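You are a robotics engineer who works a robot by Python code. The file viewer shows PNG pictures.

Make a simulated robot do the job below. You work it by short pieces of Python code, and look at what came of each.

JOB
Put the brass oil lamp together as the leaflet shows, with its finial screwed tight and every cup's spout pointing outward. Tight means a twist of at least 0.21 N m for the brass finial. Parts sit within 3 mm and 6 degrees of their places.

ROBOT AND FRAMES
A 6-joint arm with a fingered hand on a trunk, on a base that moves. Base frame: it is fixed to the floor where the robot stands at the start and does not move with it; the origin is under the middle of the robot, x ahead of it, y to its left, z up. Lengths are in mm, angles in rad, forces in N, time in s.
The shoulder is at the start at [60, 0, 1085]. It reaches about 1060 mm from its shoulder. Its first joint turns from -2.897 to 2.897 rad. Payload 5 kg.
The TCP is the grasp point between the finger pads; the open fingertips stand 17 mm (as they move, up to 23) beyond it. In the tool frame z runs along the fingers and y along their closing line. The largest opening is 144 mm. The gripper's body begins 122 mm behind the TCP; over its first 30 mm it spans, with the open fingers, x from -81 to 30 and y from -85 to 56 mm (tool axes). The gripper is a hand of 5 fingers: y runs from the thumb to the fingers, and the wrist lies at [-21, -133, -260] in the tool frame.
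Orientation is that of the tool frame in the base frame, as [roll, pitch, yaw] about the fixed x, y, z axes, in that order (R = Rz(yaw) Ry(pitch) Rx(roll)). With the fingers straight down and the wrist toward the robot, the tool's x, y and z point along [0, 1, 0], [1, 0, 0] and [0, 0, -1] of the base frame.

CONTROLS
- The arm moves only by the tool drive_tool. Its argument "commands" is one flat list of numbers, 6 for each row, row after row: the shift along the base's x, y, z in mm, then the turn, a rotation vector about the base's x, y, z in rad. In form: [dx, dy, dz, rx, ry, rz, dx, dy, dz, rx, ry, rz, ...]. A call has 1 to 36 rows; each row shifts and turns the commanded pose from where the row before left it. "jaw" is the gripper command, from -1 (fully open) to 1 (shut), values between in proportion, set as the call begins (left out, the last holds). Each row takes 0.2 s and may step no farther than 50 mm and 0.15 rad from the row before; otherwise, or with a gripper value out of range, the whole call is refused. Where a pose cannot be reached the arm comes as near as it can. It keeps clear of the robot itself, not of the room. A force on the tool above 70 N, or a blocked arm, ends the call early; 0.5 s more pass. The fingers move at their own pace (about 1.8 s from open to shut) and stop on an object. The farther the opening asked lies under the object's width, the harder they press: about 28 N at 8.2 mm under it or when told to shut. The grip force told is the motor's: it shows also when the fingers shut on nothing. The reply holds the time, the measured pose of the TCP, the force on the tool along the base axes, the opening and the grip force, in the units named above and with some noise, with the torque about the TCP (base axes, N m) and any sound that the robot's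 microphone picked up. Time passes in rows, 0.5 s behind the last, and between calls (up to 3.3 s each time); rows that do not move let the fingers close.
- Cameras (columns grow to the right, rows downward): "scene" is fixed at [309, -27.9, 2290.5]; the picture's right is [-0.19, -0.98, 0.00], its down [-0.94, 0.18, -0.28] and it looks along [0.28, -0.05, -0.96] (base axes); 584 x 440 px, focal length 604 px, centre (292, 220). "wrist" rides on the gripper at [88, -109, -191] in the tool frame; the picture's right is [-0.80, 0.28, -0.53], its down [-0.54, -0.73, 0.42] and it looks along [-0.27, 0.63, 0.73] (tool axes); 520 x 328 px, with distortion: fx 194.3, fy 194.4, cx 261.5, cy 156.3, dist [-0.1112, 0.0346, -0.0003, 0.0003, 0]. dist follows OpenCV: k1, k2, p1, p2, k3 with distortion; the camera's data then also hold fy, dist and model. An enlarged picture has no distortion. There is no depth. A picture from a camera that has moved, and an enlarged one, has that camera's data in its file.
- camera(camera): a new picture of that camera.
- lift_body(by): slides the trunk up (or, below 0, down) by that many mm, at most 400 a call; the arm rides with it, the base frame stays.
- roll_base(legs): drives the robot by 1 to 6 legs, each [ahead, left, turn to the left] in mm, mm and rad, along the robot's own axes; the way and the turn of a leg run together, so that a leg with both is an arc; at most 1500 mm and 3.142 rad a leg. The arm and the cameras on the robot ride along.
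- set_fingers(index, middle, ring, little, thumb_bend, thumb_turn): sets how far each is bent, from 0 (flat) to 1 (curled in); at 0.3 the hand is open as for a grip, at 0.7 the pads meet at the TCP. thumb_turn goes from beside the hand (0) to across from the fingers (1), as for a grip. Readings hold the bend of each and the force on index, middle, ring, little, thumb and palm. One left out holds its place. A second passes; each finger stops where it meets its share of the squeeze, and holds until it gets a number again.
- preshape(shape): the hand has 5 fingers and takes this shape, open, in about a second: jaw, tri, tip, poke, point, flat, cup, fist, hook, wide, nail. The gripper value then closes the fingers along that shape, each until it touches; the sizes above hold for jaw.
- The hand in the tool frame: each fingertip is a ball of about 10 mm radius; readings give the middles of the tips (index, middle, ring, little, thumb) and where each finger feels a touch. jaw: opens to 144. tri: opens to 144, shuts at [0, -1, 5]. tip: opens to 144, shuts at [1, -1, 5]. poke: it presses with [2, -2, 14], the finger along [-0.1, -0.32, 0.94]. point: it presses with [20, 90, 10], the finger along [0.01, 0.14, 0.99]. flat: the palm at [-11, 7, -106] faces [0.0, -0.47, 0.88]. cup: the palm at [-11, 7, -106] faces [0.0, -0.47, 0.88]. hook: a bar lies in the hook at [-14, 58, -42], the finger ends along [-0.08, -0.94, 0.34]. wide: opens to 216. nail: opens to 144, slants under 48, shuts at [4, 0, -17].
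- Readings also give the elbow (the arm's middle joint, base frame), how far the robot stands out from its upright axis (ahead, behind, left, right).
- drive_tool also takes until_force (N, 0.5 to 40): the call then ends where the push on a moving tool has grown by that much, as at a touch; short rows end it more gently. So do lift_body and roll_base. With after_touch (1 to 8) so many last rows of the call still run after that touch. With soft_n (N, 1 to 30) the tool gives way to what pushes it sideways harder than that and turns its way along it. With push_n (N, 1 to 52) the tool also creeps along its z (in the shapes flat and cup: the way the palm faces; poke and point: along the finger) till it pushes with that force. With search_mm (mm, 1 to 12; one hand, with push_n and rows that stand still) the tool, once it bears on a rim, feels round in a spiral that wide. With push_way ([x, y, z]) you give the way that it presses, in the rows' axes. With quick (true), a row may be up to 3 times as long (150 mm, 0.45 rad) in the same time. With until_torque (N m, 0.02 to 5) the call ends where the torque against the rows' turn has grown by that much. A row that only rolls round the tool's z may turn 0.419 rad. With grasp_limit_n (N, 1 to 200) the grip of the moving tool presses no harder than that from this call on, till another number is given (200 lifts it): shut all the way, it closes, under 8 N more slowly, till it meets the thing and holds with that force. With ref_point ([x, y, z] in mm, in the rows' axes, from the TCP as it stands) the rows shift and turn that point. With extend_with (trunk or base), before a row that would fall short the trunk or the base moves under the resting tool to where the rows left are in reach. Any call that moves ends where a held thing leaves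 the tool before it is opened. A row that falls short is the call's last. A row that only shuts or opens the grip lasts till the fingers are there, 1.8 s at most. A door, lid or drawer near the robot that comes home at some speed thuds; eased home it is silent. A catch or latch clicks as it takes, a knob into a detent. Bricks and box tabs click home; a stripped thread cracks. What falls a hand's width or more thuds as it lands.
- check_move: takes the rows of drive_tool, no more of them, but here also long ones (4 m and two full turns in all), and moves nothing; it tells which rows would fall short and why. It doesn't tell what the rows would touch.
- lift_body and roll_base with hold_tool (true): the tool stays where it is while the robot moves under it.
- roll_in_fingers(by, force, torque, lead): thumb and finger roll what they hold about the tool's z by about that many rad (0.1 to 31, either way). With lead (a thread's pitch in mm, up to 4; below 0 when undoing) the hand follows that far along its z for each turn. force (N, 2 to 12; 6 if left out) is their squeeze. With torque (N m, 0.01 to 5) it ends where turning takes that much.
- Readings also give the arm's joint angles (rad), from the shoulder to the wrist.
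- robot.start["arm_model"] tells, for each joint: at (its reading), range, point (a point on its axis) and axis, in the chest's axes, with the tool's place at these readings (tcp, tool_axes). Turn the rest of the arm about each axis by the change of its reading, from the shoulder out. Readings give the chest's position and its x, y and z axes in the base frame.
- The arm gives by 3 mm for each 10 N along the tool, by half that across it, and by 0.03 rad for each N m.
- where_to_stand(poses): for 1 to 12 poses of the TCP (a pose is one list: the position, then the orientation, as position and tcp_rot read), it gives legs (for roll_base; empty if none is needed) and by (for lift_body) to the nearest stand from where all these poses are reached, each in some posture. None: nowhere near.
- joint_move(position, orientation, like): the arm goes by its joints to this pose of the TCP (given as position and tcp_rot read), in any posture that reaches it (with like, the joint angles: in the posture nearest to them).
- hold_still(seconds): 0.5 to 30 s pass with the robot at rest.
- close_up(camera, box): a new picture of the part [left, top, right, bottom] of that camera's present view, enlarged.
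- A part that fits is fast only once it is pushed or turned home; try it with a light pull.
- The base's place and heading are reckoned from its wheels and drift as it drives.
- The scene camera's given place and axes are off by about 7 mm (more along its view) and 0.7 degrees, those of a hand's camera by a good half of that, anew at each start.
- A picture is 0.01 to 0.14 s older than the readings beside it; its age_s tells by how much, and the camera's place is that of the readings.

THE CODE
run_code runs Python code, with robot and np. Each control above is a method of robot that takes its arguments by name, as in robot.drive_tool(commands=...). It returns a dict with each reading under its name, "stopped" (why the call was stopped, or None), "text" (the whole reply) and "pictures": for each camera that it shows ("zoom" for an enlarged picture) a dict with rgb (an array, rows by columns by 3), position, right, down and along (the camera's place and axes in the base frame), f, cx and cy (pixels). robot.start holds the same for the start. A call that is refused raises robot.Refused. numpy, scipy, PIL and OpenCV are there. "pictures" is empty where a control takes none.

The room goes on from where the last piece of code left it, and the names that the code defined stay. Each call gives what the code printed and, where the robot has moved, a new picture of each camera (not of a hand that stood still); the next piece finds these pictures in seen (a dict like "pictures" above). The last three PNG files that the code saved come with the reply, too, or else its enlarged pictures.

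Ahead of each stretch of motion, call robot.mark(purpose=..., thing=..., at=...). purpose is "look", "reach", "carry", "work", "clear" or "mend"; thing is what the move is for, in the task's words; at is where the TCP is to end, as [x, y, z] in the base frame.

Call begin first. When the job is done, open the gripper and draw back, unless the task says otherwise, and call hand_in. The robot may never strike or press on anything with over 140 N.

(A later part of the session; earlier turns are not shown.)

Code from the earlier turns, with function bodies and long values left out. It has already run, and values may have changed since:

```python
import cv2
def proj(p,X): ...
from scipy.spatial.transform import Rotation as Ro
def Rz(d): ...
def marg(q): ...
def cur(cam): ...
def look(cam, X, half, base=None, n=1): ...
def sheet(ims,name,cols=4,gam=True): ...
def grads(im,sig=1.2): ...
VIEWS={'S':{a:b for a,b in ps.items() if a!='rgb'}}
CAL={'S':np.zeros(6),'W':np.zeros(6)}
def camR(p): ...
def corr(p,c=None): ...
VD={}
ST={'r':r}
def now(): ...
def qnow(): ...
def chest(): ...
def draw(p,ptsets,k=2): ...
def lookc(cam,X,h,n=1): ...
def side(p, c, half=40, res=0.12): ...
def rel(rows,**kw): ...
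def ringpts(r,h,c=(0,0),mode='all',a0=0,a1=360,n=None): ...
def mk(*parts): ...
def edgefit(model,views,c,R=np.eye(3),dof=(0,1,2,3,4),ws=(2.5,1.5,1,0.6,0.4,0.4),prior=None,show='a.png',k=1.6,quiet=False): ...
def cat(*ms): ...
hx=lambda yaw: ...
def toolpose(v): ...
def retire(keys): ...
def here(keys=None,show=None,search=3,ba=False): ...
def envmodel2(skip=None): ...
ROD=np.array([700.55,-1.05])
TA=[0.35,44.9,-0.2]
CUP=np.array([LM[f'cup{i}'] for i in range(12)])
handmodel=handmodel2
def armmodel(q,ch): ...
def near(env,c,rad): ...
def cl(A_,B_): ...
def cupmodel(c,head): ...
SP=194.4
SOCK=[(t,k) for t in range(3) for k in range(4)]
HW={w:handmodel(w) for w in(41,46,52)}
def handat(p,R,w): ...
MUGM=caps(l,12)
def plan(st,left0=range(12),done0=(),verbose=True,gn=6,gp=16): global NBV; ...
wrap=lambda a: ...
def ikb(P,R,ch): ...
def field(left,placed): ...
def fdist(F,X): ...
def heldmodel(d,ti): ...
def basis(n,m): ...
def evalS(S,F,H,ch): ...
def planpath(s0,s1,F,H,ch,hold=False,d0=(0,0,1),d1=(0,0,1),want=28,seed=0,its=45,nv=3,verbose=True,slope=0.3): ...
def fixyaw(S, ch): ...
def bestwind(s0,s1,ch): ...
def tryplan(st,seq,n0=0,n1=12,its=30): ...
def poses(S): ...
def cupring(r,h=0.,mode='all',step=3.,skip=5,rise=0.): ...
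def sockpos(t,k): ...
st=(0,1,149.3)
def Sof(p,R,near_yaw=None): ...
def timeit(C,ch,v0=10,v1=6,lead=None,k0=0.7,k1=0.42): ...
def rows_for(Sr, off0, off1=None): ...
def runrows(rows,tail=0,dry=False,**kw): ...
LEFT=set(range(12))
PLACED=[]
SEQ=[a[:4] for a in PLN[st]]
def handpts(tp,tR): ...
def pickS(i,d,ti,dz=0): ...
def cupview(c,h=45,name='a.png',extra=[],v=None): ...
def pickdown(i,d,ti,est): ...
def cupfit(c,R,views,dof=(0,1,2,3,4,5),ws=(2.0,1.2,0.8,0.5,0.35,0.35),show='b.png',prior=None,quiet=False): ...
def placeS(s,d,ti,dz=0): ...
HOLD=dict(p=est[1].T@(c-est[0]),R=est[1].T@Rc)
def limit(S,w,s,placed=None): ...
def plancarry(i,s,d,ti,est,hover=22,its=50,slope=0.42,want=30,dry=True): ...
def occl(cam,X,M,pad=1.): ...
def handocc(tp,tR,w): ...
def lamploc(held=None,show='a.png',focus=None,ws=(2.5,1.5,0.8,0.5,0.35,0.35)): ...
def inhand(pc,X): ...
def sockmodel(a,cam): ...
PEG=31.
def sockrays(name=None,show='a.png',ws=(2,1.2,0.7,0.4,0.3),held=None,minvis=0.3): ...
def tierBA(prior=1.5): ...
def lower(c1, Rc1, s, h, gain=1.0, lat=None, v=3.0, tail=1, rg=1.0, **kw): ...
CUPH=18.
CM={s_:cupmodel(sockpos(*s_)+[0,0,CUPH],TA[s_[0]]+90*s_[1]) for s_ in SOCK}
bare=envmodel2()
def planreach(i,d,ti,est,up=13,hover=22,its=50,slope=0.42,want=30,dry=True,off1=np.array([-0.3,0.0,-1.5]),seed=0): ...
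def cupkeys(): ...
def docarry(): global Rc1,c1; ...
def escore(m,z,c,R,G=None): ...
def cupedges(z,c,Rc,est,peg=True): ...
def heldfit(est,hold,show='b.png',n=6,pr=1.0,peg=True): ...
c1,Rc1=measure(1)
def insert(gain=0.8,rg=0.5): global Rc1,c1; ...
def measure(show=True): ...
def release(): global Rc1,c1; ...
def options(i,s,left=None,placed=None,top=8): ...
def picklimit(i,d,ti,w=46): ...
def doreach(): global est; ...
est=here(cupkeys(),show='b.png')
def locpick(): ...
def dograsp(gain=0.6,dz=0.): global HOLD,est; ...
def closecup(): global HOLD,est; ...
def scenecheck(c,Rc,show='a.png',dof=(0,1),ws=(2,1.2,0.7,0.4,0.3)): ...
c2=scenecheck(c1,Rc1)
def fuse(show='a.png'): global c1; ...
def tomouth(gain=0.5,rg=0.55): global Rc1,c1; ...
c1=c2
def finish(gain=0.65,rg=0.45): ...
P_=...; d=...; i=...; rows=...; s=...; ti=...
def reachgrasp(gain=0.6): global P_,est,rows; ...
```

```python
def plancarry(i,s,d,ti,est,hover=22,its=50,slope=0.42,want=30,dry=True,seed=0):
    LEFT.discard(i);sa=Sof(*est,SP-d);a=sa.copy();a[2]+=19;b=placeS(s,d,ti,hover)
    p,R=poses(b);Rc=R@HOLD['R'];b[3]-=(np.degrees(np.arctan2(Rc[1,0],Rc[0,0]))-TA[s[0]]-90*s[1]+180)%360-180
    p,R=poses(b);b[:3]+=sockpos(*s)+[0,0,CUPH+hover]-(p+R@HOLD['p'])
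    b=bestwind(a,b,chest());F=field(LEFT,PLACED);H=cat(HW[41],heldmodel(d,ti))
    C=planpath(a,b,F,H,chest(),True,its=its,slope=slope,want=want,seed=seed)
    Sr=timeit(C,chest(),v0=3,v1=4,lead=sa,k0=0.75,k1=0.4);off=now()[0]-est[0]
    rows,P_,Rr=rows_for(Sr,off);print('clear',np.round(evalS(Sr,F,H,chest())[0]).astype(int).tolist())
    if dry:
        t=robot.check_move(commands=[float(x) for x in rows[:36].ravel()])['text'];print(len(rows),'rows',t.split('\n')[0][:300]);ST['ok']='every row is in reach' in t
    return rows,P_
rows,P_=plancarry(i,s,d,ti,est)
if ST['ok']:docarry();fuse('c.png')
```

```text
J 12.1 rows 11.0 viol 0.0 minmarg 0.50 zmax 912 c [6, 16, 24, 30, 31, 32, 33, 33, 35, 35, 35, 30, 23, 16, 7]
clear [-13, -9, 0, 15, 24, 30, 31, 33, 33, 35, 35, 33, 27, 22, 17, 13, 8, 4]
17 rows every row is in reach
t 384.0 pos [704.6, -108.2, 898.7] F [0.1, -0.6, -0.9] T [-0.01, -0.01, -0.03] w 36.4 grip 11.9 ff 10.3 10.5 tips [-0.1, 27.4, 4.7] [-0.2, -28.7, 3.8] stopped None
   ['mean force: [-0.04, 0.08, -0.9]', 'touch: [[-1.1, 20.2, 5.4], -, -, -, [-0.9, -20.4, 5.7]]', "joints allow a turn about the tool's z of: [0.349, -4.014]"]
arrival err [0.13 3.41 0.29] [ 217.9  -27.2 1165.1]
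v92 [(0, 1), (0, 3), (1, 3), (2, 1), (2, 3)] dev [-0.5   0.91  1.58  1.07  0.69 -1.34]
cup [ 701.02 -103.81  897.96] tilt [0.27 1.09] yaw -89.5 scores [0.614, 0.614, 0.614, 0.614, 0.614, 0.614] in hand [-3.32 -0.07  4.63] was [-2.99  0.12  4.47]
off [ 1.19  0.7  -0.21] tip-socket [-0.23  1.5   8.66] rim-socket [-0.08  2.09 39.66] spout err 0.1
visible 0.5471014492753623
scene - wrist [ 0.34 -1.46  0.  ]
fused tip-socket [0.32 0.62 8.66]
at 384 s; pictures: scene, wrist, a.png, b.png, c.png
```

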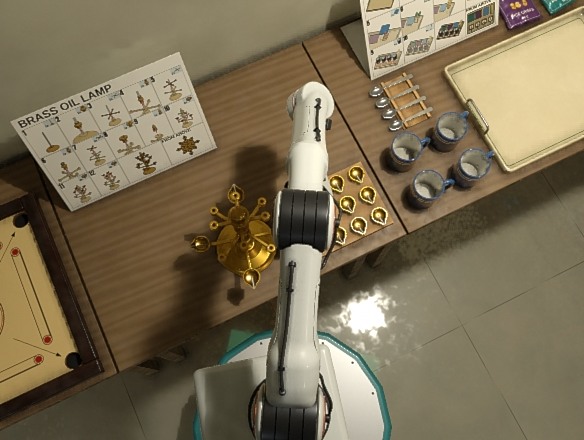

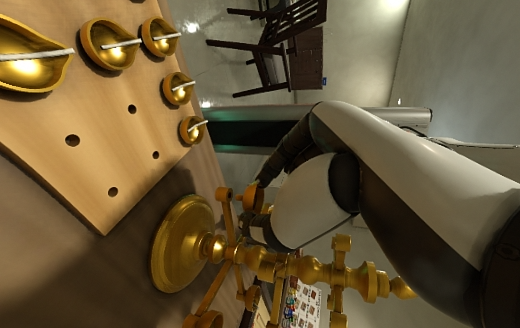

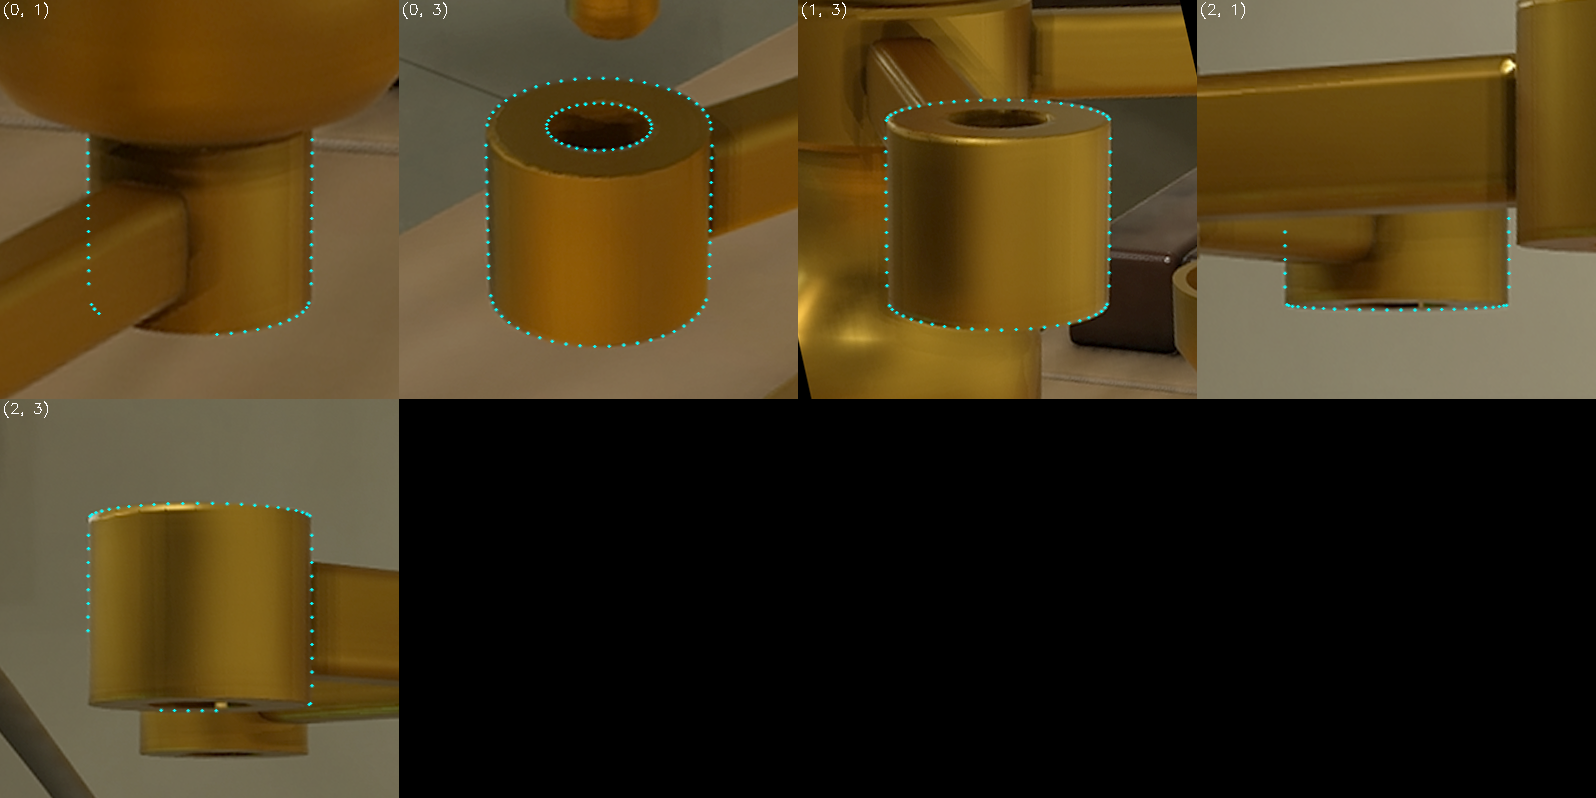

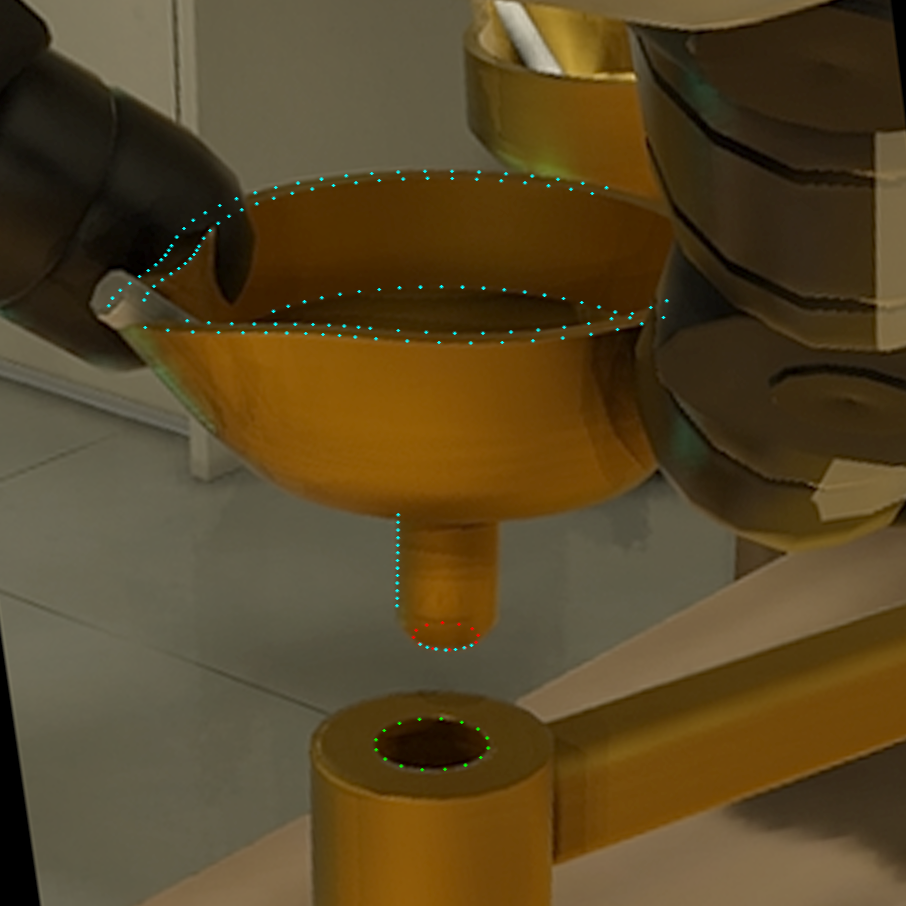

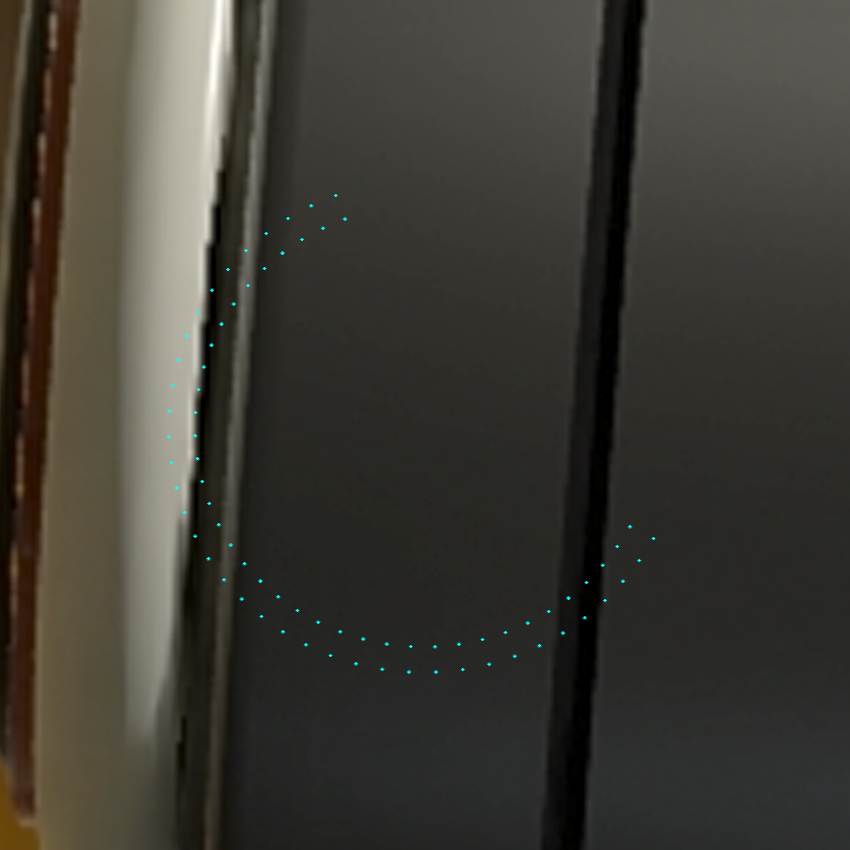

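```python
def scenecheck(c,Rc,show='a.png',dof=(0,1),ws=(2,1.2,0.7,0.4,0.3)):
    pS=corr(cur('scene'));cam=pS['position'];tp,tR=ST['est'];H=handmodel(ST['r']['width']);env=envmodel2(s);k_=env[0][:,0]<880
    m=mk(cupring(20.5),cupring(18.4));vis=~occl(cam,c+m[0]@Rc.T,cat((tp+H[0]@tR.T,H[1]),(env[0][k_],env[1][k_]),armmodel(qnow(),chest()),*[CM[a] for a in PLACED if a!=s]),-2)
    if vis.mean()<0.2:print('scene: hidden');return None
    zs=lookc('scene',c,34,6);m=tuple(x[vis] for x in m);c2,R2=edgefit(m,[zs],c,Rc,dof=dof,ws=ws,prior=[3]*3+[.1]*3,show=None,quiet=True);sc=escore(m,zs,c2,R2)
    sv=side(zs,c2,34,0.1);sheet([draw(sv,[[0,0,0],(c2+m[0]@R2.T)[::2]],1)],show);print('scene - wrist',c2-c,'visible %.2f score %.2f'%(vis.mean(),sc))
    return c2 if sc>0.42 else None
c1=np.array([701.02,-103.81,897.96]);tomouth(0.3)
```

```text
t 385.0 pos [705.7, -110.2, 892.3] F [-0.3, 0.2, -0.8] T [-0.01, 0.0, -0.01] w 36.3 grip 11.9 ff 10.2 10.4 tips [-0.1, 27.4, 4.7] [-0.2, -28.7, 3.8] stopped None
   ['touch: [[-0.7, 20.0, 5.7], -, -, -, [-0.9, -21.1, 5.1]]', "joints allow a turn about the tool's z of: [0.349, -4.014]"]
v93 [(0, 1), (0, 3), (1, 3), (2, 1), (2, 2), (2, 3)] dev [ 0.83  0.1   1.   -0.92  1.53 -1.15]
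cup [ 700.99 -104.55  892.33] tilt [-0.1   0.43] yaw -88.6 scores [0.615, 0.615, 0.615, 0.615, 0.615, 0.614] in hand [-3.45 -0.36  4.42] was [-3.16  0.03  4.55]
off [ 2.61 -0.48 -0.69] tip-socket [-0.06  1.11  3.03] rim-socket [-0.12  1.35 34.03] spout err 1.0
scene: hidden
at 385 s; pictures: scene, wrist, b.png
```

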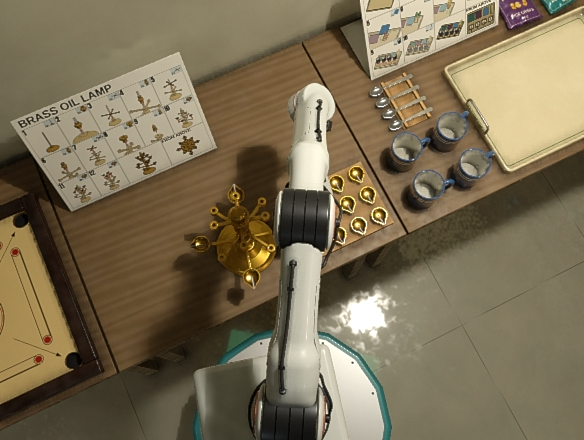

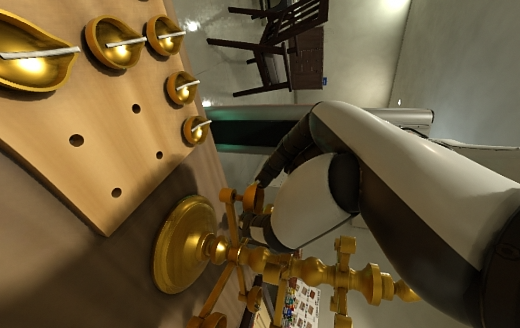

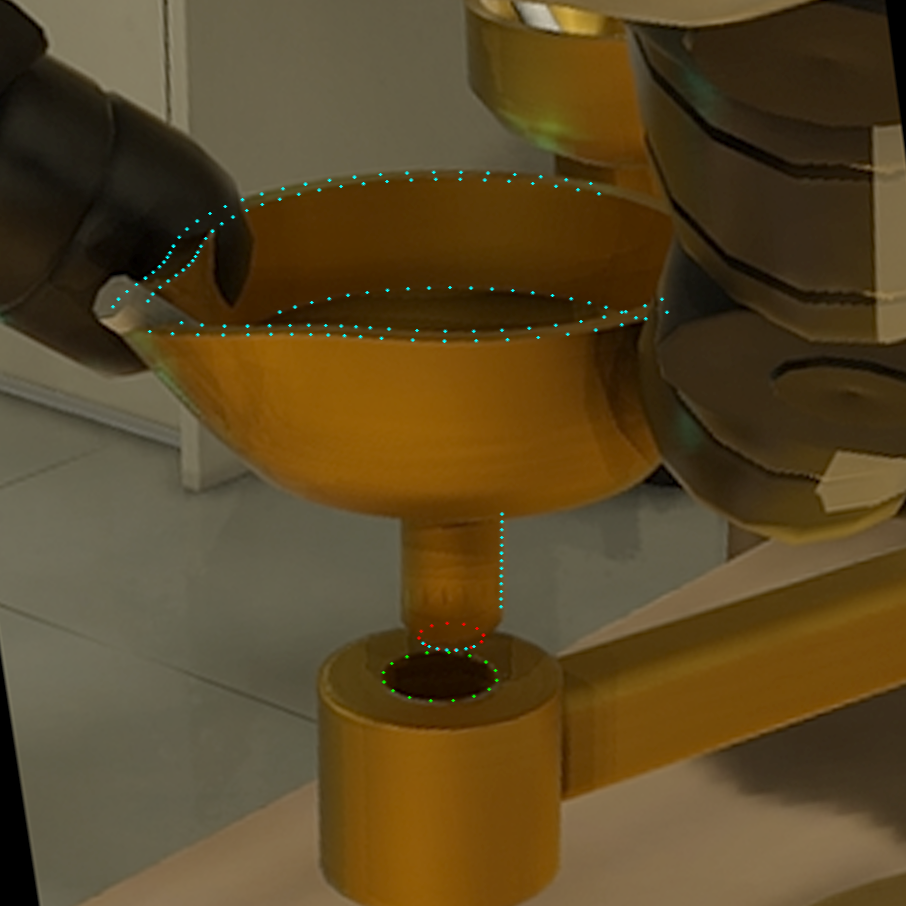

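```python
if finish():
    seq=plan(st,LEFT,PLACED)
    for s_ in[(1,0),(1,1),(1,2),(1,3)]:
        for j in sorted(LEFT):
            o=[a for a in options(j,s_,top=3) if a[0]>0.62]
            if o:print(s_,j,o)
```

```text
t 387.0 pos [705.3, -109.6, 875.5] F [-0.1, 0.1, 1.5] T [0.0, 0.0, 0.01] w 36.3 grip 12.4 ff 10.5 10.4 tips [-0.1, 27.4, 4.7] [-1.0, -28.8, 4.0] stopped stopped in row 6: the force on the tool changed by as much as was asked; the commanded pose now lies on the row's line, as far along as the tool got
   ['touch: [[-1.0, 20.0, 6.5], -, -, -, [-1.2, -19.9, 5.0]]', "joints allow a turn about the tool's z of: [0.524, -4.014]", "stopped in row 6: the force on the tool changed by as much as was asked; the commanded pose now lies on the row's line, as far along as the tool got"]
v94 [(0, 1), (0, 3), (1, 3), (2, 1), (2, 2), (2, 3)] dev [-0.86  1.35  1.02  3.28  1.48 -0.41]
cup [ 701.44 -105.71  876.41] tilt [-0.37  0.08] yaw -88.7 scores [0.618, 0.616, 0.615, 0.613, 0.613, 0.547] in hand [-3.89 -0.17  4.12] was [-3.3  -0.17  4.49]
off [ 1.59  1.31 -1.05] tip-socket [  0.54   0.14 -12.89] rim-socket [ 0.34  0.18 18.11] spout err 0.9
t 388.7 pos [705.3, -109.5, 875.4] F [-1.4, -0.4, 0.4] T [-0.04, 0.0, 0.04] w 46.7 grip 0.1 ff 0.1 0.1 tips [0.1, 33.6, 5.8] [-0.2, -34.3, 3.8] stopped None
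   ['mean force: [-0.31, -0.26, 0.23]', "joints allow a turn about the tool's z of: [0.524, -4.014]"]
v95 [(0, 1), (0, 3), (1, 3), (2, 1), (2, 2), (2, 3)] dev [-0.84  0.82  1.56  1.83  2.3   1.5 ]
cup [ 700.94 -105.68  876.5 ] tilt [-0.15  0.27] yaw -88.8 scores [0.688, 0.688, 0.688, 0.688, 0.688, 0.6] in hand [-4.05 -0.11  3.9 ] was [-3.6  -0.17  4.3 ]
off [ 2.07  1.32 -0.97] tip-socket [ -0.09   0.07 -12.8 ] rim-socket [-0.17  0.22 18.2 ] spout err 0.8
(0, 1, 149.3) cost 8.40
  cup 6 (1, 3) d 120 tilt -30 nb 4 kc 92 pc 11 m 0.33 0.56 [0.83 0.8  1.91 0.93 1.06 2.68] [ 0.17  0.84  1.3  -0.73  2.3   1.68]
  cup 2 (1, 0) d 128 tilt -50 nb 5 kc 74 pc 12 m 0.52 0.31 [0.75 0.86 2.05 1.57 1.13 2.01] [-0.35  1.04  1.07 -1.54  2.56  0.52]
  cup 3 (1, 1) d -90 tilt 10 nb 30 kc 23 pc 18 m 0.36 0.42 [ 0.38  0.76  1.92 -1.9   0.51  2.53] [-0.5   0.39  2.01 -0.81  1.65  2.58]
  cup 7 (1, 2) d 90 tilt -40 nb 14 kc 25 pc 21 m 0.65 0.40 [0.91 1.07 1.39 0.36 1.59 2.36] [0.6  0.38 2.17 0.2  1.63 2.19]
  cup 10 (2, 2) d -52 tilt 10 nb 7 kc 33 pc 11 m 0.34 0.47 [ 0.28  0.67  2.12 -1.47  0.85  2.66] [-0.41  0.17  2.1  -0.96  1.75  2.35]
  cup 9 (2, 0) d 60 tilt -20 nb 5 kc 73 pc 12 m 0.54 0.70 [ 0.68  0.91  1.6  -0.1   1.58  2.46] [-0.36  0.34  1.87 -1.19  1.51  1.22]
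  cup 8 (2, 3) d 80 tilt -40 nb 30 kc 31 pc 23 m 0.59 0.41 [0.85 0.82 1.98 0.44 1.36 2.14] [ 0.27  0.64  1.51 -0.73  2.45  1.5 ]
  cup 11 (2, 1) d -80 tilt -10 nb 30 kc 22 pc 18 m 0.62 0.42 [ 0.4   0.73  1.95 -1.47  0.82  1.92] [-0.06  0.45  1.67 -0.38  2.02  2.58]
(1, 0) 2 [(0.7, 120, -30, 4, 97, 10, 0.22, 0.99)]
(1, 0) 6 [(0.7, 120, -30, 4, 92, 10, 0.33, 0.99)]
(1, 0) 8 [(0.7, 120, -30, 4, 17, 10, 0.24, 0.99)]
(1, 3) 2 [(0.7, 120, -30, 4, 97, 10, 0.22, 0.56)]
(1, 3) 6 [(0.7, 120, -30, 4, 92, 10, 0.33, 0.56)]
(1, 3) 8 [(0.7, 120, -30, 4, 17, 10, 0.24, 0.56)]
at 389 s; pictures: scene, wrist, b.png
```

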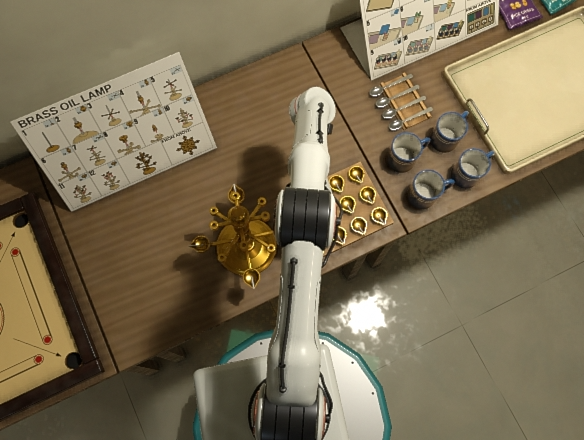

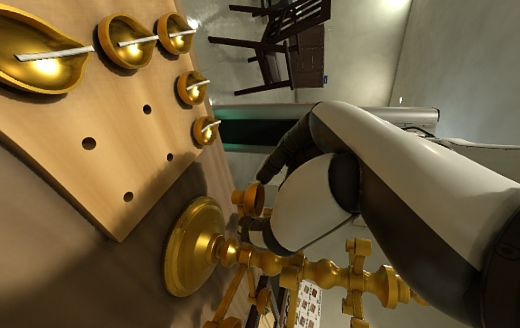

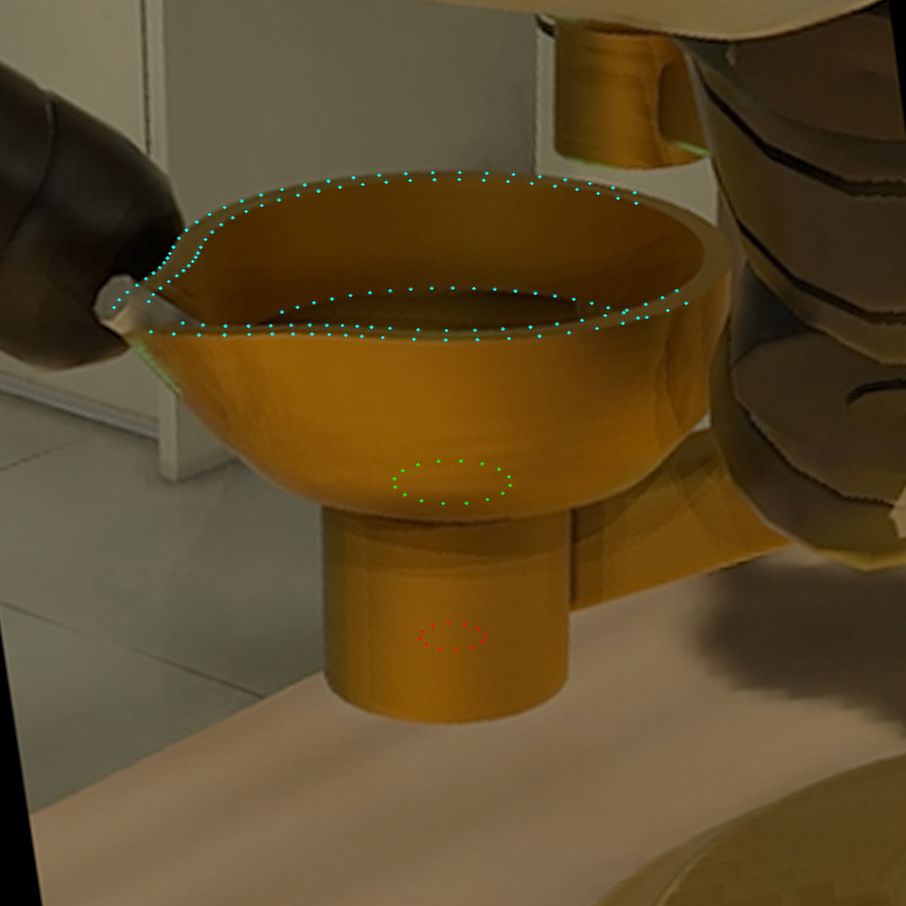

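```python
def tune(i,s,d0,t0,dr=8,tr=10,top=4):
    L=[];envp=cat(envmodel2(s),*[CM[a] for a in PLACED]);envp=near(envp,np.r_[ROD,930],420);envk=cat(near(bare,np.r_[ROD,930],220),MUGM,*[CM[a] for a in PLACED]);nbs=[cupmodel(CUP[j],SP) for j in LEFT if j!=i];nbs=cat(*nbs) if nbs else None
    for d_ in np.arange(d0-dr,d0+dr+.1,dr/4):
        if not 44<=abs(d_)<=136:continue
        for t_ in np.arange(max(-50,t0-tr),min(18,t0+tr)+.1,tr/3):
            S=pickS(i,d_,t_);H=handat(*poses(S),46);nb=cl(H,nbs) if nbs else 30;kc=min(cl(H,envk),cl(handat(*poses(pickS(i,d_,t_,22)),46),envk))
            pc=min(cl(handat(*poses(placeS(s,d_,t_,dz)),w),envp) for dz,w in((0,46),(14,46),(22,41)))
            ms=[marg(o[0]) if o[1]==0 else -1 for o in(ikb(*poses(S),chest()),ikb(*poses(placeS(s,d_,t_)),chest()))]
            v=np.array([nb/6,kc/20,pc/14,ms[0]/0.3,ms[1]/0.3]);L.append((round(float(v.min()+0.05*np.minimum(v,1.6).mean()),3),round(float(d_)),round(float(t_)),round(nb,1),round(kc,1),round(pc,1),round(float(ms[0]),2),round(float(ms[1]),2)))
    L.sort(reverse=True);print(i,s,L[:top]);return L[0][1:3]
SEQ[4:]=[a[:4] for a in seq]
N=4;i,s,d,ti=SEQ[N];d,ti=tune(i,s,124,-36)
rows,P_=planreach(i,d,ti,ST['est'])
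```

```text
6 (1, 3) [(0.882, 126, -39, 5.0, 64.3, 11.4, 0.51, 0.46), (0.872, 122, -29, 5.3, 73.0, 11.4, 0.31, 0.59), (0.858, 124, -36, 4.8, 67.7, 11.9, 0.55, 0.5), (0.856, 122, -33, 4.8, 71.1, 12.4, 0.42, 0.54)]
J 21.4 rows 19.7 viol 0.0 minmarg 0.48 zmax 926 c [6, 18, 30, 35, 35, 35, 31, 32, 35, 35, 35, 35, 35, 26, 16]
clear [3, 3, 9, 19, 31, 35, 35, 35, 35, 33, 31, 31, 33, 35, 35, 35, 35, 35, 35, 35, 30, 24, 20, 16, 13]
[[0.0, 0.0, 0.0, 0.0, 0.0], [0.0, 0.0, 6.0, 0.0, 0.0], [0.0, -0.0, 17.0, -0.0, 0.0], [2.0, -5.0, 32.0, -4.0, 0.0], [5.0, -15.0, 43.0, -11.0, 1.0], [8.0, -25.0, 50.0, -19.0, 1.0]] [[-1.0, 11.0, 26.0, 6.0, -1.0], [-1.0, 5.0, 18.0, 3.0, -1.0], [-0.0, 2.0, 11.0, 1.0, -0.0], [-0.0, 0.0, 5.0, 0.0, -0.0], [0.0, 0.0, 0.0, 0.0, 0.0]]
24 rows every row is in reach
fingertips at the last pose, as now bent (base frame): [[766.0, -251.0, 811.0], [716.0, -276.0, 875.0], [722.0, -284.0, 901.0], [729.0, -289.0, 916.0], [739.0, -314.0, 811.0]]
at 389 s; pictures: scene, wrist
```

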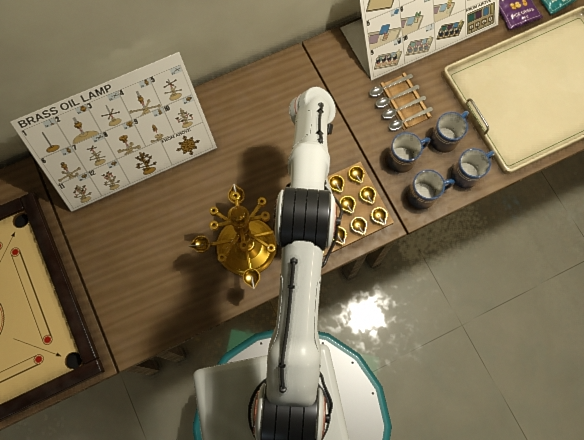

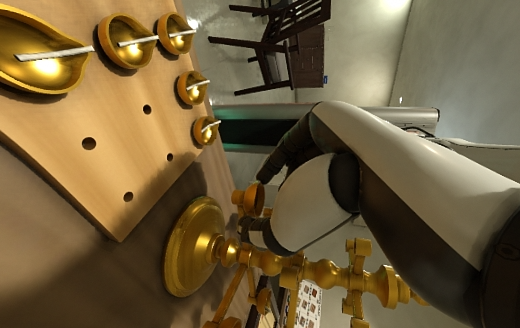

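```python
def worldloc(show=None,ws=(2.5,1.5,0.8,0.5,0.35,0.3),skip=None,cups=True):
    pw=cur('wrist');pc=corr(pw);cam=pc['position'];name='v%d'%len(VIEWS);VIEWS[name]={a:b for a,b in pw.items() if a!='rgb'};VD[name]=np.zeros(6)
    tp,tR=toolpose(name);items=[]
    solid=lambda j:(np.array([CUP[j]+[12*np.cos(b),12*np.sin(b),-7] for b in np.arange(0,6.28,0.785)]+[CUP[j]+23*hx(SP)-[0,0,1]]),np.r_[[8.5]*8,5.5])
    allc=[j for j in LEFT]+([skip] if skip is not None and skip not in LEFT else [])
    lampo=(bare[0][bare[0][:,0]<880],bare[1][bare[0][:,0]<880])
    for j in range(12):
        oc=cat(lampo,*[solid(k) for k in allc if k!=j],*[CM[a] for a in PLACED])
        if j in LEFT and j!=skip:
            m=mk(cupring(20.47,step=4,skip=9),cupring(18.45,step=4,skip=9));m=(CUP[j]+m[0]@Rz(SP).T,m[1]@Rz(SP).T,m[2]@Rz(SP).T,m[3]);items.append(('cup%d'%j,CUP[j],31,m,oc))
        elif j not in allc:
            X=CUP[j]-[0,0,HOLEZ];m=ringpts(HOLER,0,n=48);items.append(('hole%d'%j,X,10,(m[0]+X,)+m[1:],oc))
    for a in SOCK:
        env=envmodel2(a);k_=env[0][:,0]<880;items.append((a,sockpos(*a)-[0,0,8],17,sockmodel(a,cam),cat((env[0][k_],env[1][k_]),*[CM[b] for b in PLACED])))
    views=[];parts=[];names=[];cs=[]
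    for nm,X,h,m,oc in items:
        dv=(X-cam)/np.linalg.norm(X-cam)
        if dv@pc['along']<0.6 or (isinstance(nm,str) and dv[2]>-0.22):continue
        u,v=proj(pc,X)
        if not(8<u<512 and 8<v<320):continue
        vis=~occl(cam,m[0],oc,-0.3)&~inhand(pc,m[0])
        if vis.mean()<0.45:continue
        z=look('wrist',X,h+3,pc,2)
        if z is None:continue
        z=corr(z);z['mask']=(lambda X0,h:lambda Y:np.linalg.norm(Y-X0,axis=1)<h-1)(X,h);views.append(z);parts.append(tuple(x[vis] for x in m));names.append(nm);cs.append((X,h))
    P_,T_,N_,M_=mk(*parts);o=(cam+tp)/2;mod=(P_-o,T_,N_,M_);Gs=[grads(z['rgb'],1.0) for z in views];best=None
    # coarse search over the shift across the view, then refine
    a0=np.array(pc['right']);b0_=np.array(pc['down']);cand=[]
    for a in np.arange(-3,3.1,0.5):
        for b in np.arange(-3,3.1,0.5):
            dlt=a*a0+b*b0_;cand.append((sum(escore((m[0][::3],m[1][::3]),z,dlt,np.eye(3),G) for m,z,G in zip(parts,views,Gs)),dlt))
    cand.sort(key=lambda a:-a[0])
    for c0,w_ in((cand[0][1],(0.8,0.6,0.5,0.4,0.3,0.3)),(np.zeros(3),ws)):
        c,R=edgefit(mod,views,o+c0,dof=range(6),ws=w_,prior=[2,2,2,.006,.006,.006],show=None,quiet=True)
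        sc=[escore((m[0]-o,m[1]),z,c,R,G) for m,z,G in zip(parts,views,Gs)]
        if best is None or sum(sc)>sum(best[0]):best=(sc,c,R)
    sc,c,R=best
    cam2=o+R.T@(cam-c);Rc2=R.T@camR(pc);Rraw=camR(pw)
    VD[name]=np.r_[Rraw.T@(cam2-np.array(pw['position'])),Ro.from_matrix(Rraw.T@Rc2).as_rotvec()*1000]-CAL['W'];ST['view']=name
    if show:
        ims=[]
        for z,a,m,(X,h) in zip(views,names,parts,cs):
            sv=side(z,c+R@(X-o),h,h/150);fc=(m[2]*(cam-m[0])).sum(1);ok=(m[3]==0)|((m[3]==1)&(fc>0))|((m[3]==2)&(fc<0))
            im=draw(sv,[[0,0,0],(c+(m[0][ok]-o)@R.T)[::2]],1);cv2.putText(im,str(a),(2,14),0,0.5,(255,255,255),1);ims.append(im)
        sheet(ims,show,6)
    print(name,' '.join('%s:%.2f'%(a,b) for a,b in zip(names,sc)),'dev',VD[name]);return toolpose(name)
HOLEZ=18.;HOLER=4.4
doreach()
est0=here(cupkeys());print(Sof(*est0,SP-d)-pickS(i,d,ti))
est=worldloc('a.png');print(Sof(*est,SP-d)-pickS(i,d,ti))
```

```text
t 394.0 pos [749.0, -281.9, 814.6] F [-0.3, 0.5, 0.7] T [-0.04, 0.03, 0.0] w 46.6 grip 0.2 ff 0.0 0.1 tips [0.1, 33.6, 5.8] [-0.2, -34.3, 3.8] stopped None
   ["joints allow a turn about the tool's z of: [2.094, -1.745]"]
arrival err [-2.23 -1.87 -1.64]
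v96 landmarks 7 dev [ 0.62 -0.64  0.56  1.21 -0.18  1.54] cost 10.3
[-0.83 -1.96 20.33  0.1  -0.04]
v97 hole0:0.45 hole1:0.44 hole4:0.41 hole5:0.33 cup6:0.71 cup7:0.75 cup8:0.72 cup9:0.69 cup10:0.73 cup11:0.75 (0, 3):0.39 (1, 3):0.55 (2, 0):0.59 dev [ 0.79 -0.7   0.5   0.6  -0.85  2.22]
[-0.89 -2.07 20.35  0.05 -0.  ]
at 394 s; pictures: scene, wrist, a.png
```

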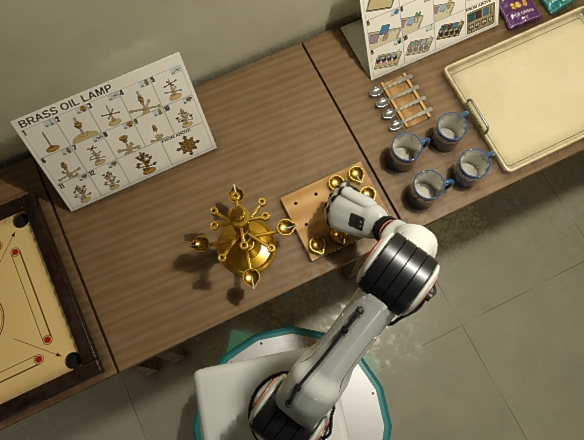

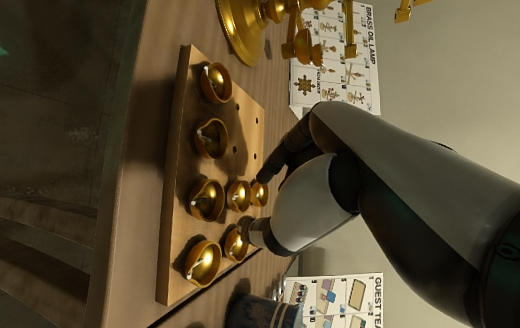

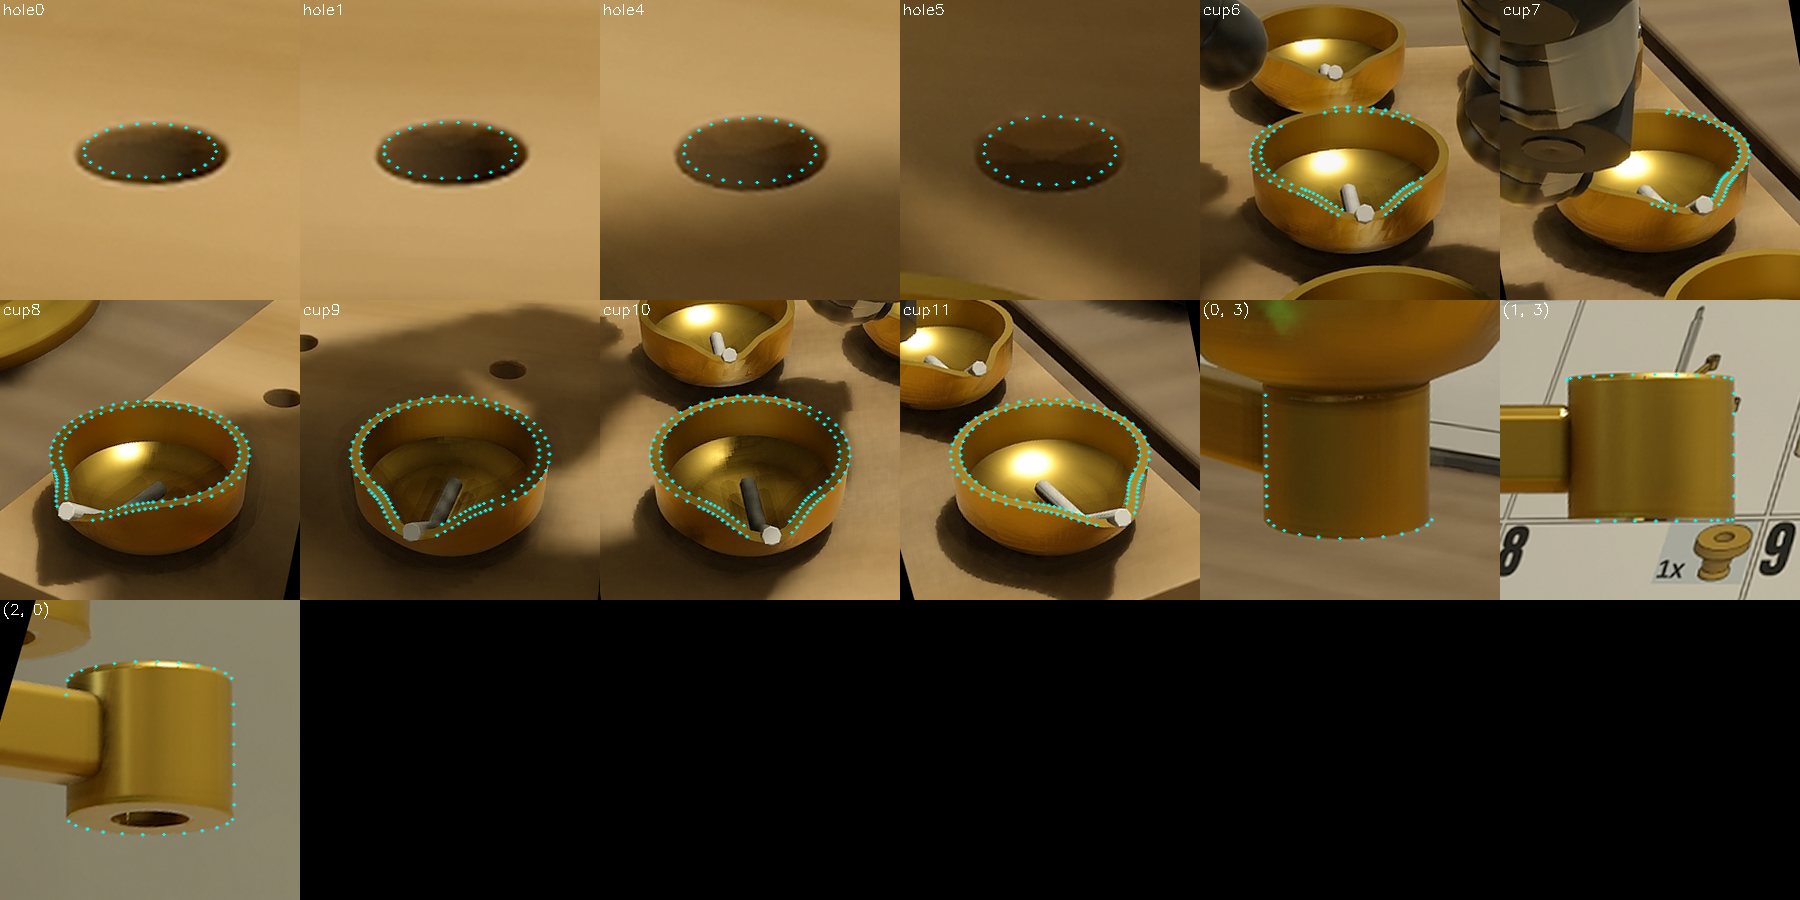

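```python
HOLER=5.05;HOLEZ=18.2
def locpick():return worldloc(skip=None if i in LEFT else i)
def closecup():
    global est,HOLD
    rel([[0]]*6,jaw=1,grasp_limit_n=12);LEFT.discard(i);retire(['cup%d'%i]);est=locpick()
    HOLD=dict(p=est[1].T@(CUP[i]-est[0]),R=est[1].T@Rz(SP));c,Rc=heldfit(est,HOLD,pr=0.5,peg=False);print('moved',c-CUP[i])
    HOLD=dict(p=est[1].T@(c-est[0]),R=est[1].T@Rc)
if dograsp(0.6,dz=-0.5):rows,P_=plancarry(i,s,d,ti,est)
```

```text
t 395.6 pos [749.2, -279.6, 795.0] F [-0.1, -0.2, -0.6] T [-0.04, 0.0, -0.03] w 46.6 grip 0.1 ff 0.1 0.0 tips [0.1, 33.6, 5.8] [-0.2, -34.3, 3.8] stopped None
   ["joints allow a turn about the tool's z of: [2.094, -1.745]"]
   err [-0.33  1.07  1.25] [1.68 1.22 0.87] q [0.85 0.78 2.06 1.26 1.05 2.32]
v98 hole0:0.77 hole4:0.77 hole5:0.61 cup7:0.75 cup8:0.69 cup9:0.67 cup10:0.72 cup11:0.73 (0, 0):0.46 (0, 3):0.37 (1, 3):0.53 (2, 0):0.59 dev [ 1.37  1.36  0.03 -0.98  0.25 -0.17]
at [-1.56 -0.77  0.51  0.07  0.1 ]
t 397.6 pos [749.2, -279.7, 795.2] F [0.0, -0.1, 0.0] T [0.01, 0.02, 0.03] w 34.8 grip 12.0 ff 11.1 11.2 tips [-0.1, 27.4, 6.4] [-0.3, -27.8, 4.2] stopped None
   ['mean force: [-0.18, 0.1, 0.0]', 'touch: [[0.6, 20.0, 4.9], -, -, -, [0.1, -20.0, 4.0]]', "joints allow a turn about the tool's z of: [2.094, -1.745]"]
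v99 hole0:0.77 hole4:0.77 hole5:0.62 cup7:0.74 cup8:0.70 cup9:0.68 cup10:0.71 cup11:0.73 (0, 0):0.45 (0, 3):0.39 (1, 3):0.54 (2, 0):0.59 dev [ 1.23  0.93  0.2  -1.14 -0.19 -0.06]
cup [ 754.27 -281.74  794.35] tilt [ 0.19 -0.14] yaw -165.0 scores [0.641, 0.637, 0.636, 0.636, 0.54, 0.54] in hand [-2.45  0.38  4.2 ] was [-2.54  0.87  3.91]
moved [-0.07 -0.49 -0.3 ]
J 19.5 rows 17.4 viol 0.1 minmarg 0.38 zmax 980 c [6, 17, 29, 35, 34, 32, 34, 35, 35, 35, 35, 35, 26, 15, 8]
clear [-13, -9, 0, 14, 25, 35, 35, 35, 33, 32, 33, 35, 35, 35, 35, 35, 35, 35, 29, 21, 16, 12, 9, 5]
23 rows every row is in reach
at 398 s; pictures: scene, wrist, b.png
```

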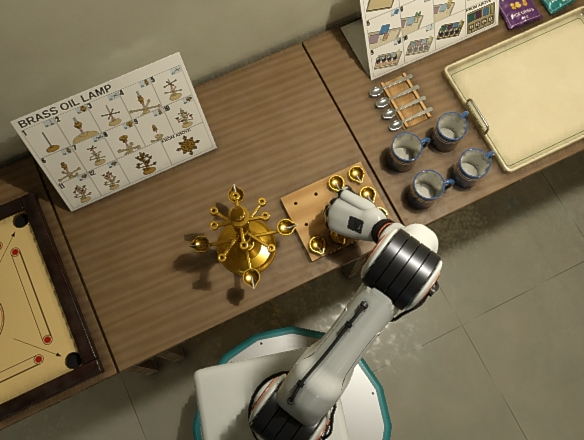

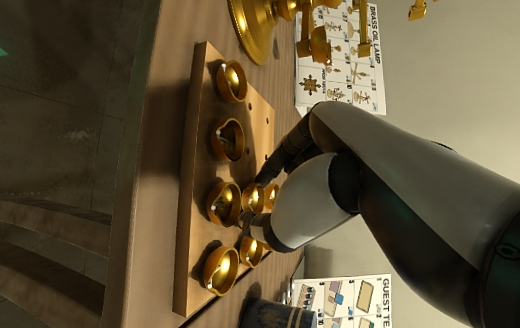

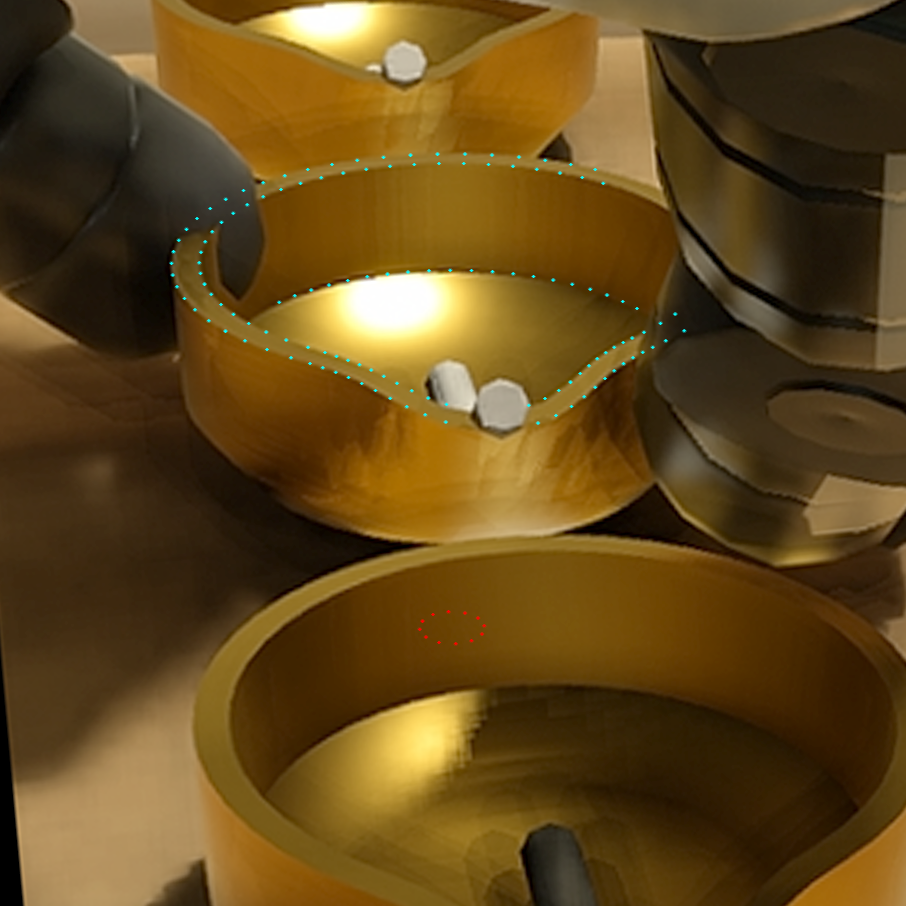

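```python
def crosscheck():
    v=ST['view'];e2=worldloc();ST['view']=v;print('world - lamp tool estimate',e2[0]-ST['est'][0])
if ST['ok']:docarry();fuse('c.png');crosscheck()
```

```text
t 402.9 pos [759.5, -63.5, 969.7] F [-0.6, 0.0, -0.4] T [0.0, 0.0, -0.01] w 35.1 grip 11.9 ff 11.0 11.0 tips [-0.1, 27.4, 6.4] [-0.3, -27.8, 4.2] stopped None
   ['mean force: [-0.03, -0.49, -0.62]', 'touch: [[0.8, 20.2, 4.7], -, -, -, [0.3, -20.7, 4.5]]', "joints allow a turn about the tool's z of: [1.571, -4.363]"]
arrival err [ 0.42 -0.42 -3.34] [ 219.3  -27.3 1164.9]
v100 [(0, 0), (0, 1), (0, 2), (0, 3), (1, 2), (1, 3)] dev [-0.2  -0.33  0.86  1.72 -0.99 -4.43]
cup [756.56 -58.28 970.85] tilt [0.41 0.19] yaw -45.5 scores [0.543, 0.543, 0.542, 0.541, 0.481, 0.458] in hand [-2.49  0.31  4.06] was [-2.45  0.38  4.2 ]
off [ 1.95 -0.81 -2.69] tip-socket [-2.34  1.02  7.66] rim-socket [-2.12  1.13 38.65] spout err -0.4
scene - wrist [ 0.69 -0.22  0.  ] visible 0.36 score 0.70
fused tip-socket [-1.9   0.72  7.66]
v101 hole0:0.77 hole1:0.77 hole4:0.77 hole5:0.77 cup8:0.70 cup9:0.69 cup10:0.59 (0, 0):0.46 (0, 1):0.46 (0, 2):0.32 (0, 3):0.40 (1, 2):0.58 (1, 3):0.61 dev [-0.75  0.03  0.67  2.38  1.64 -0.97]
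world - lamp tool estimate [ 0.27  0.04 -0.05]
at 403 s; pictures: scene, wrist, a.png, b.png, c.png
```

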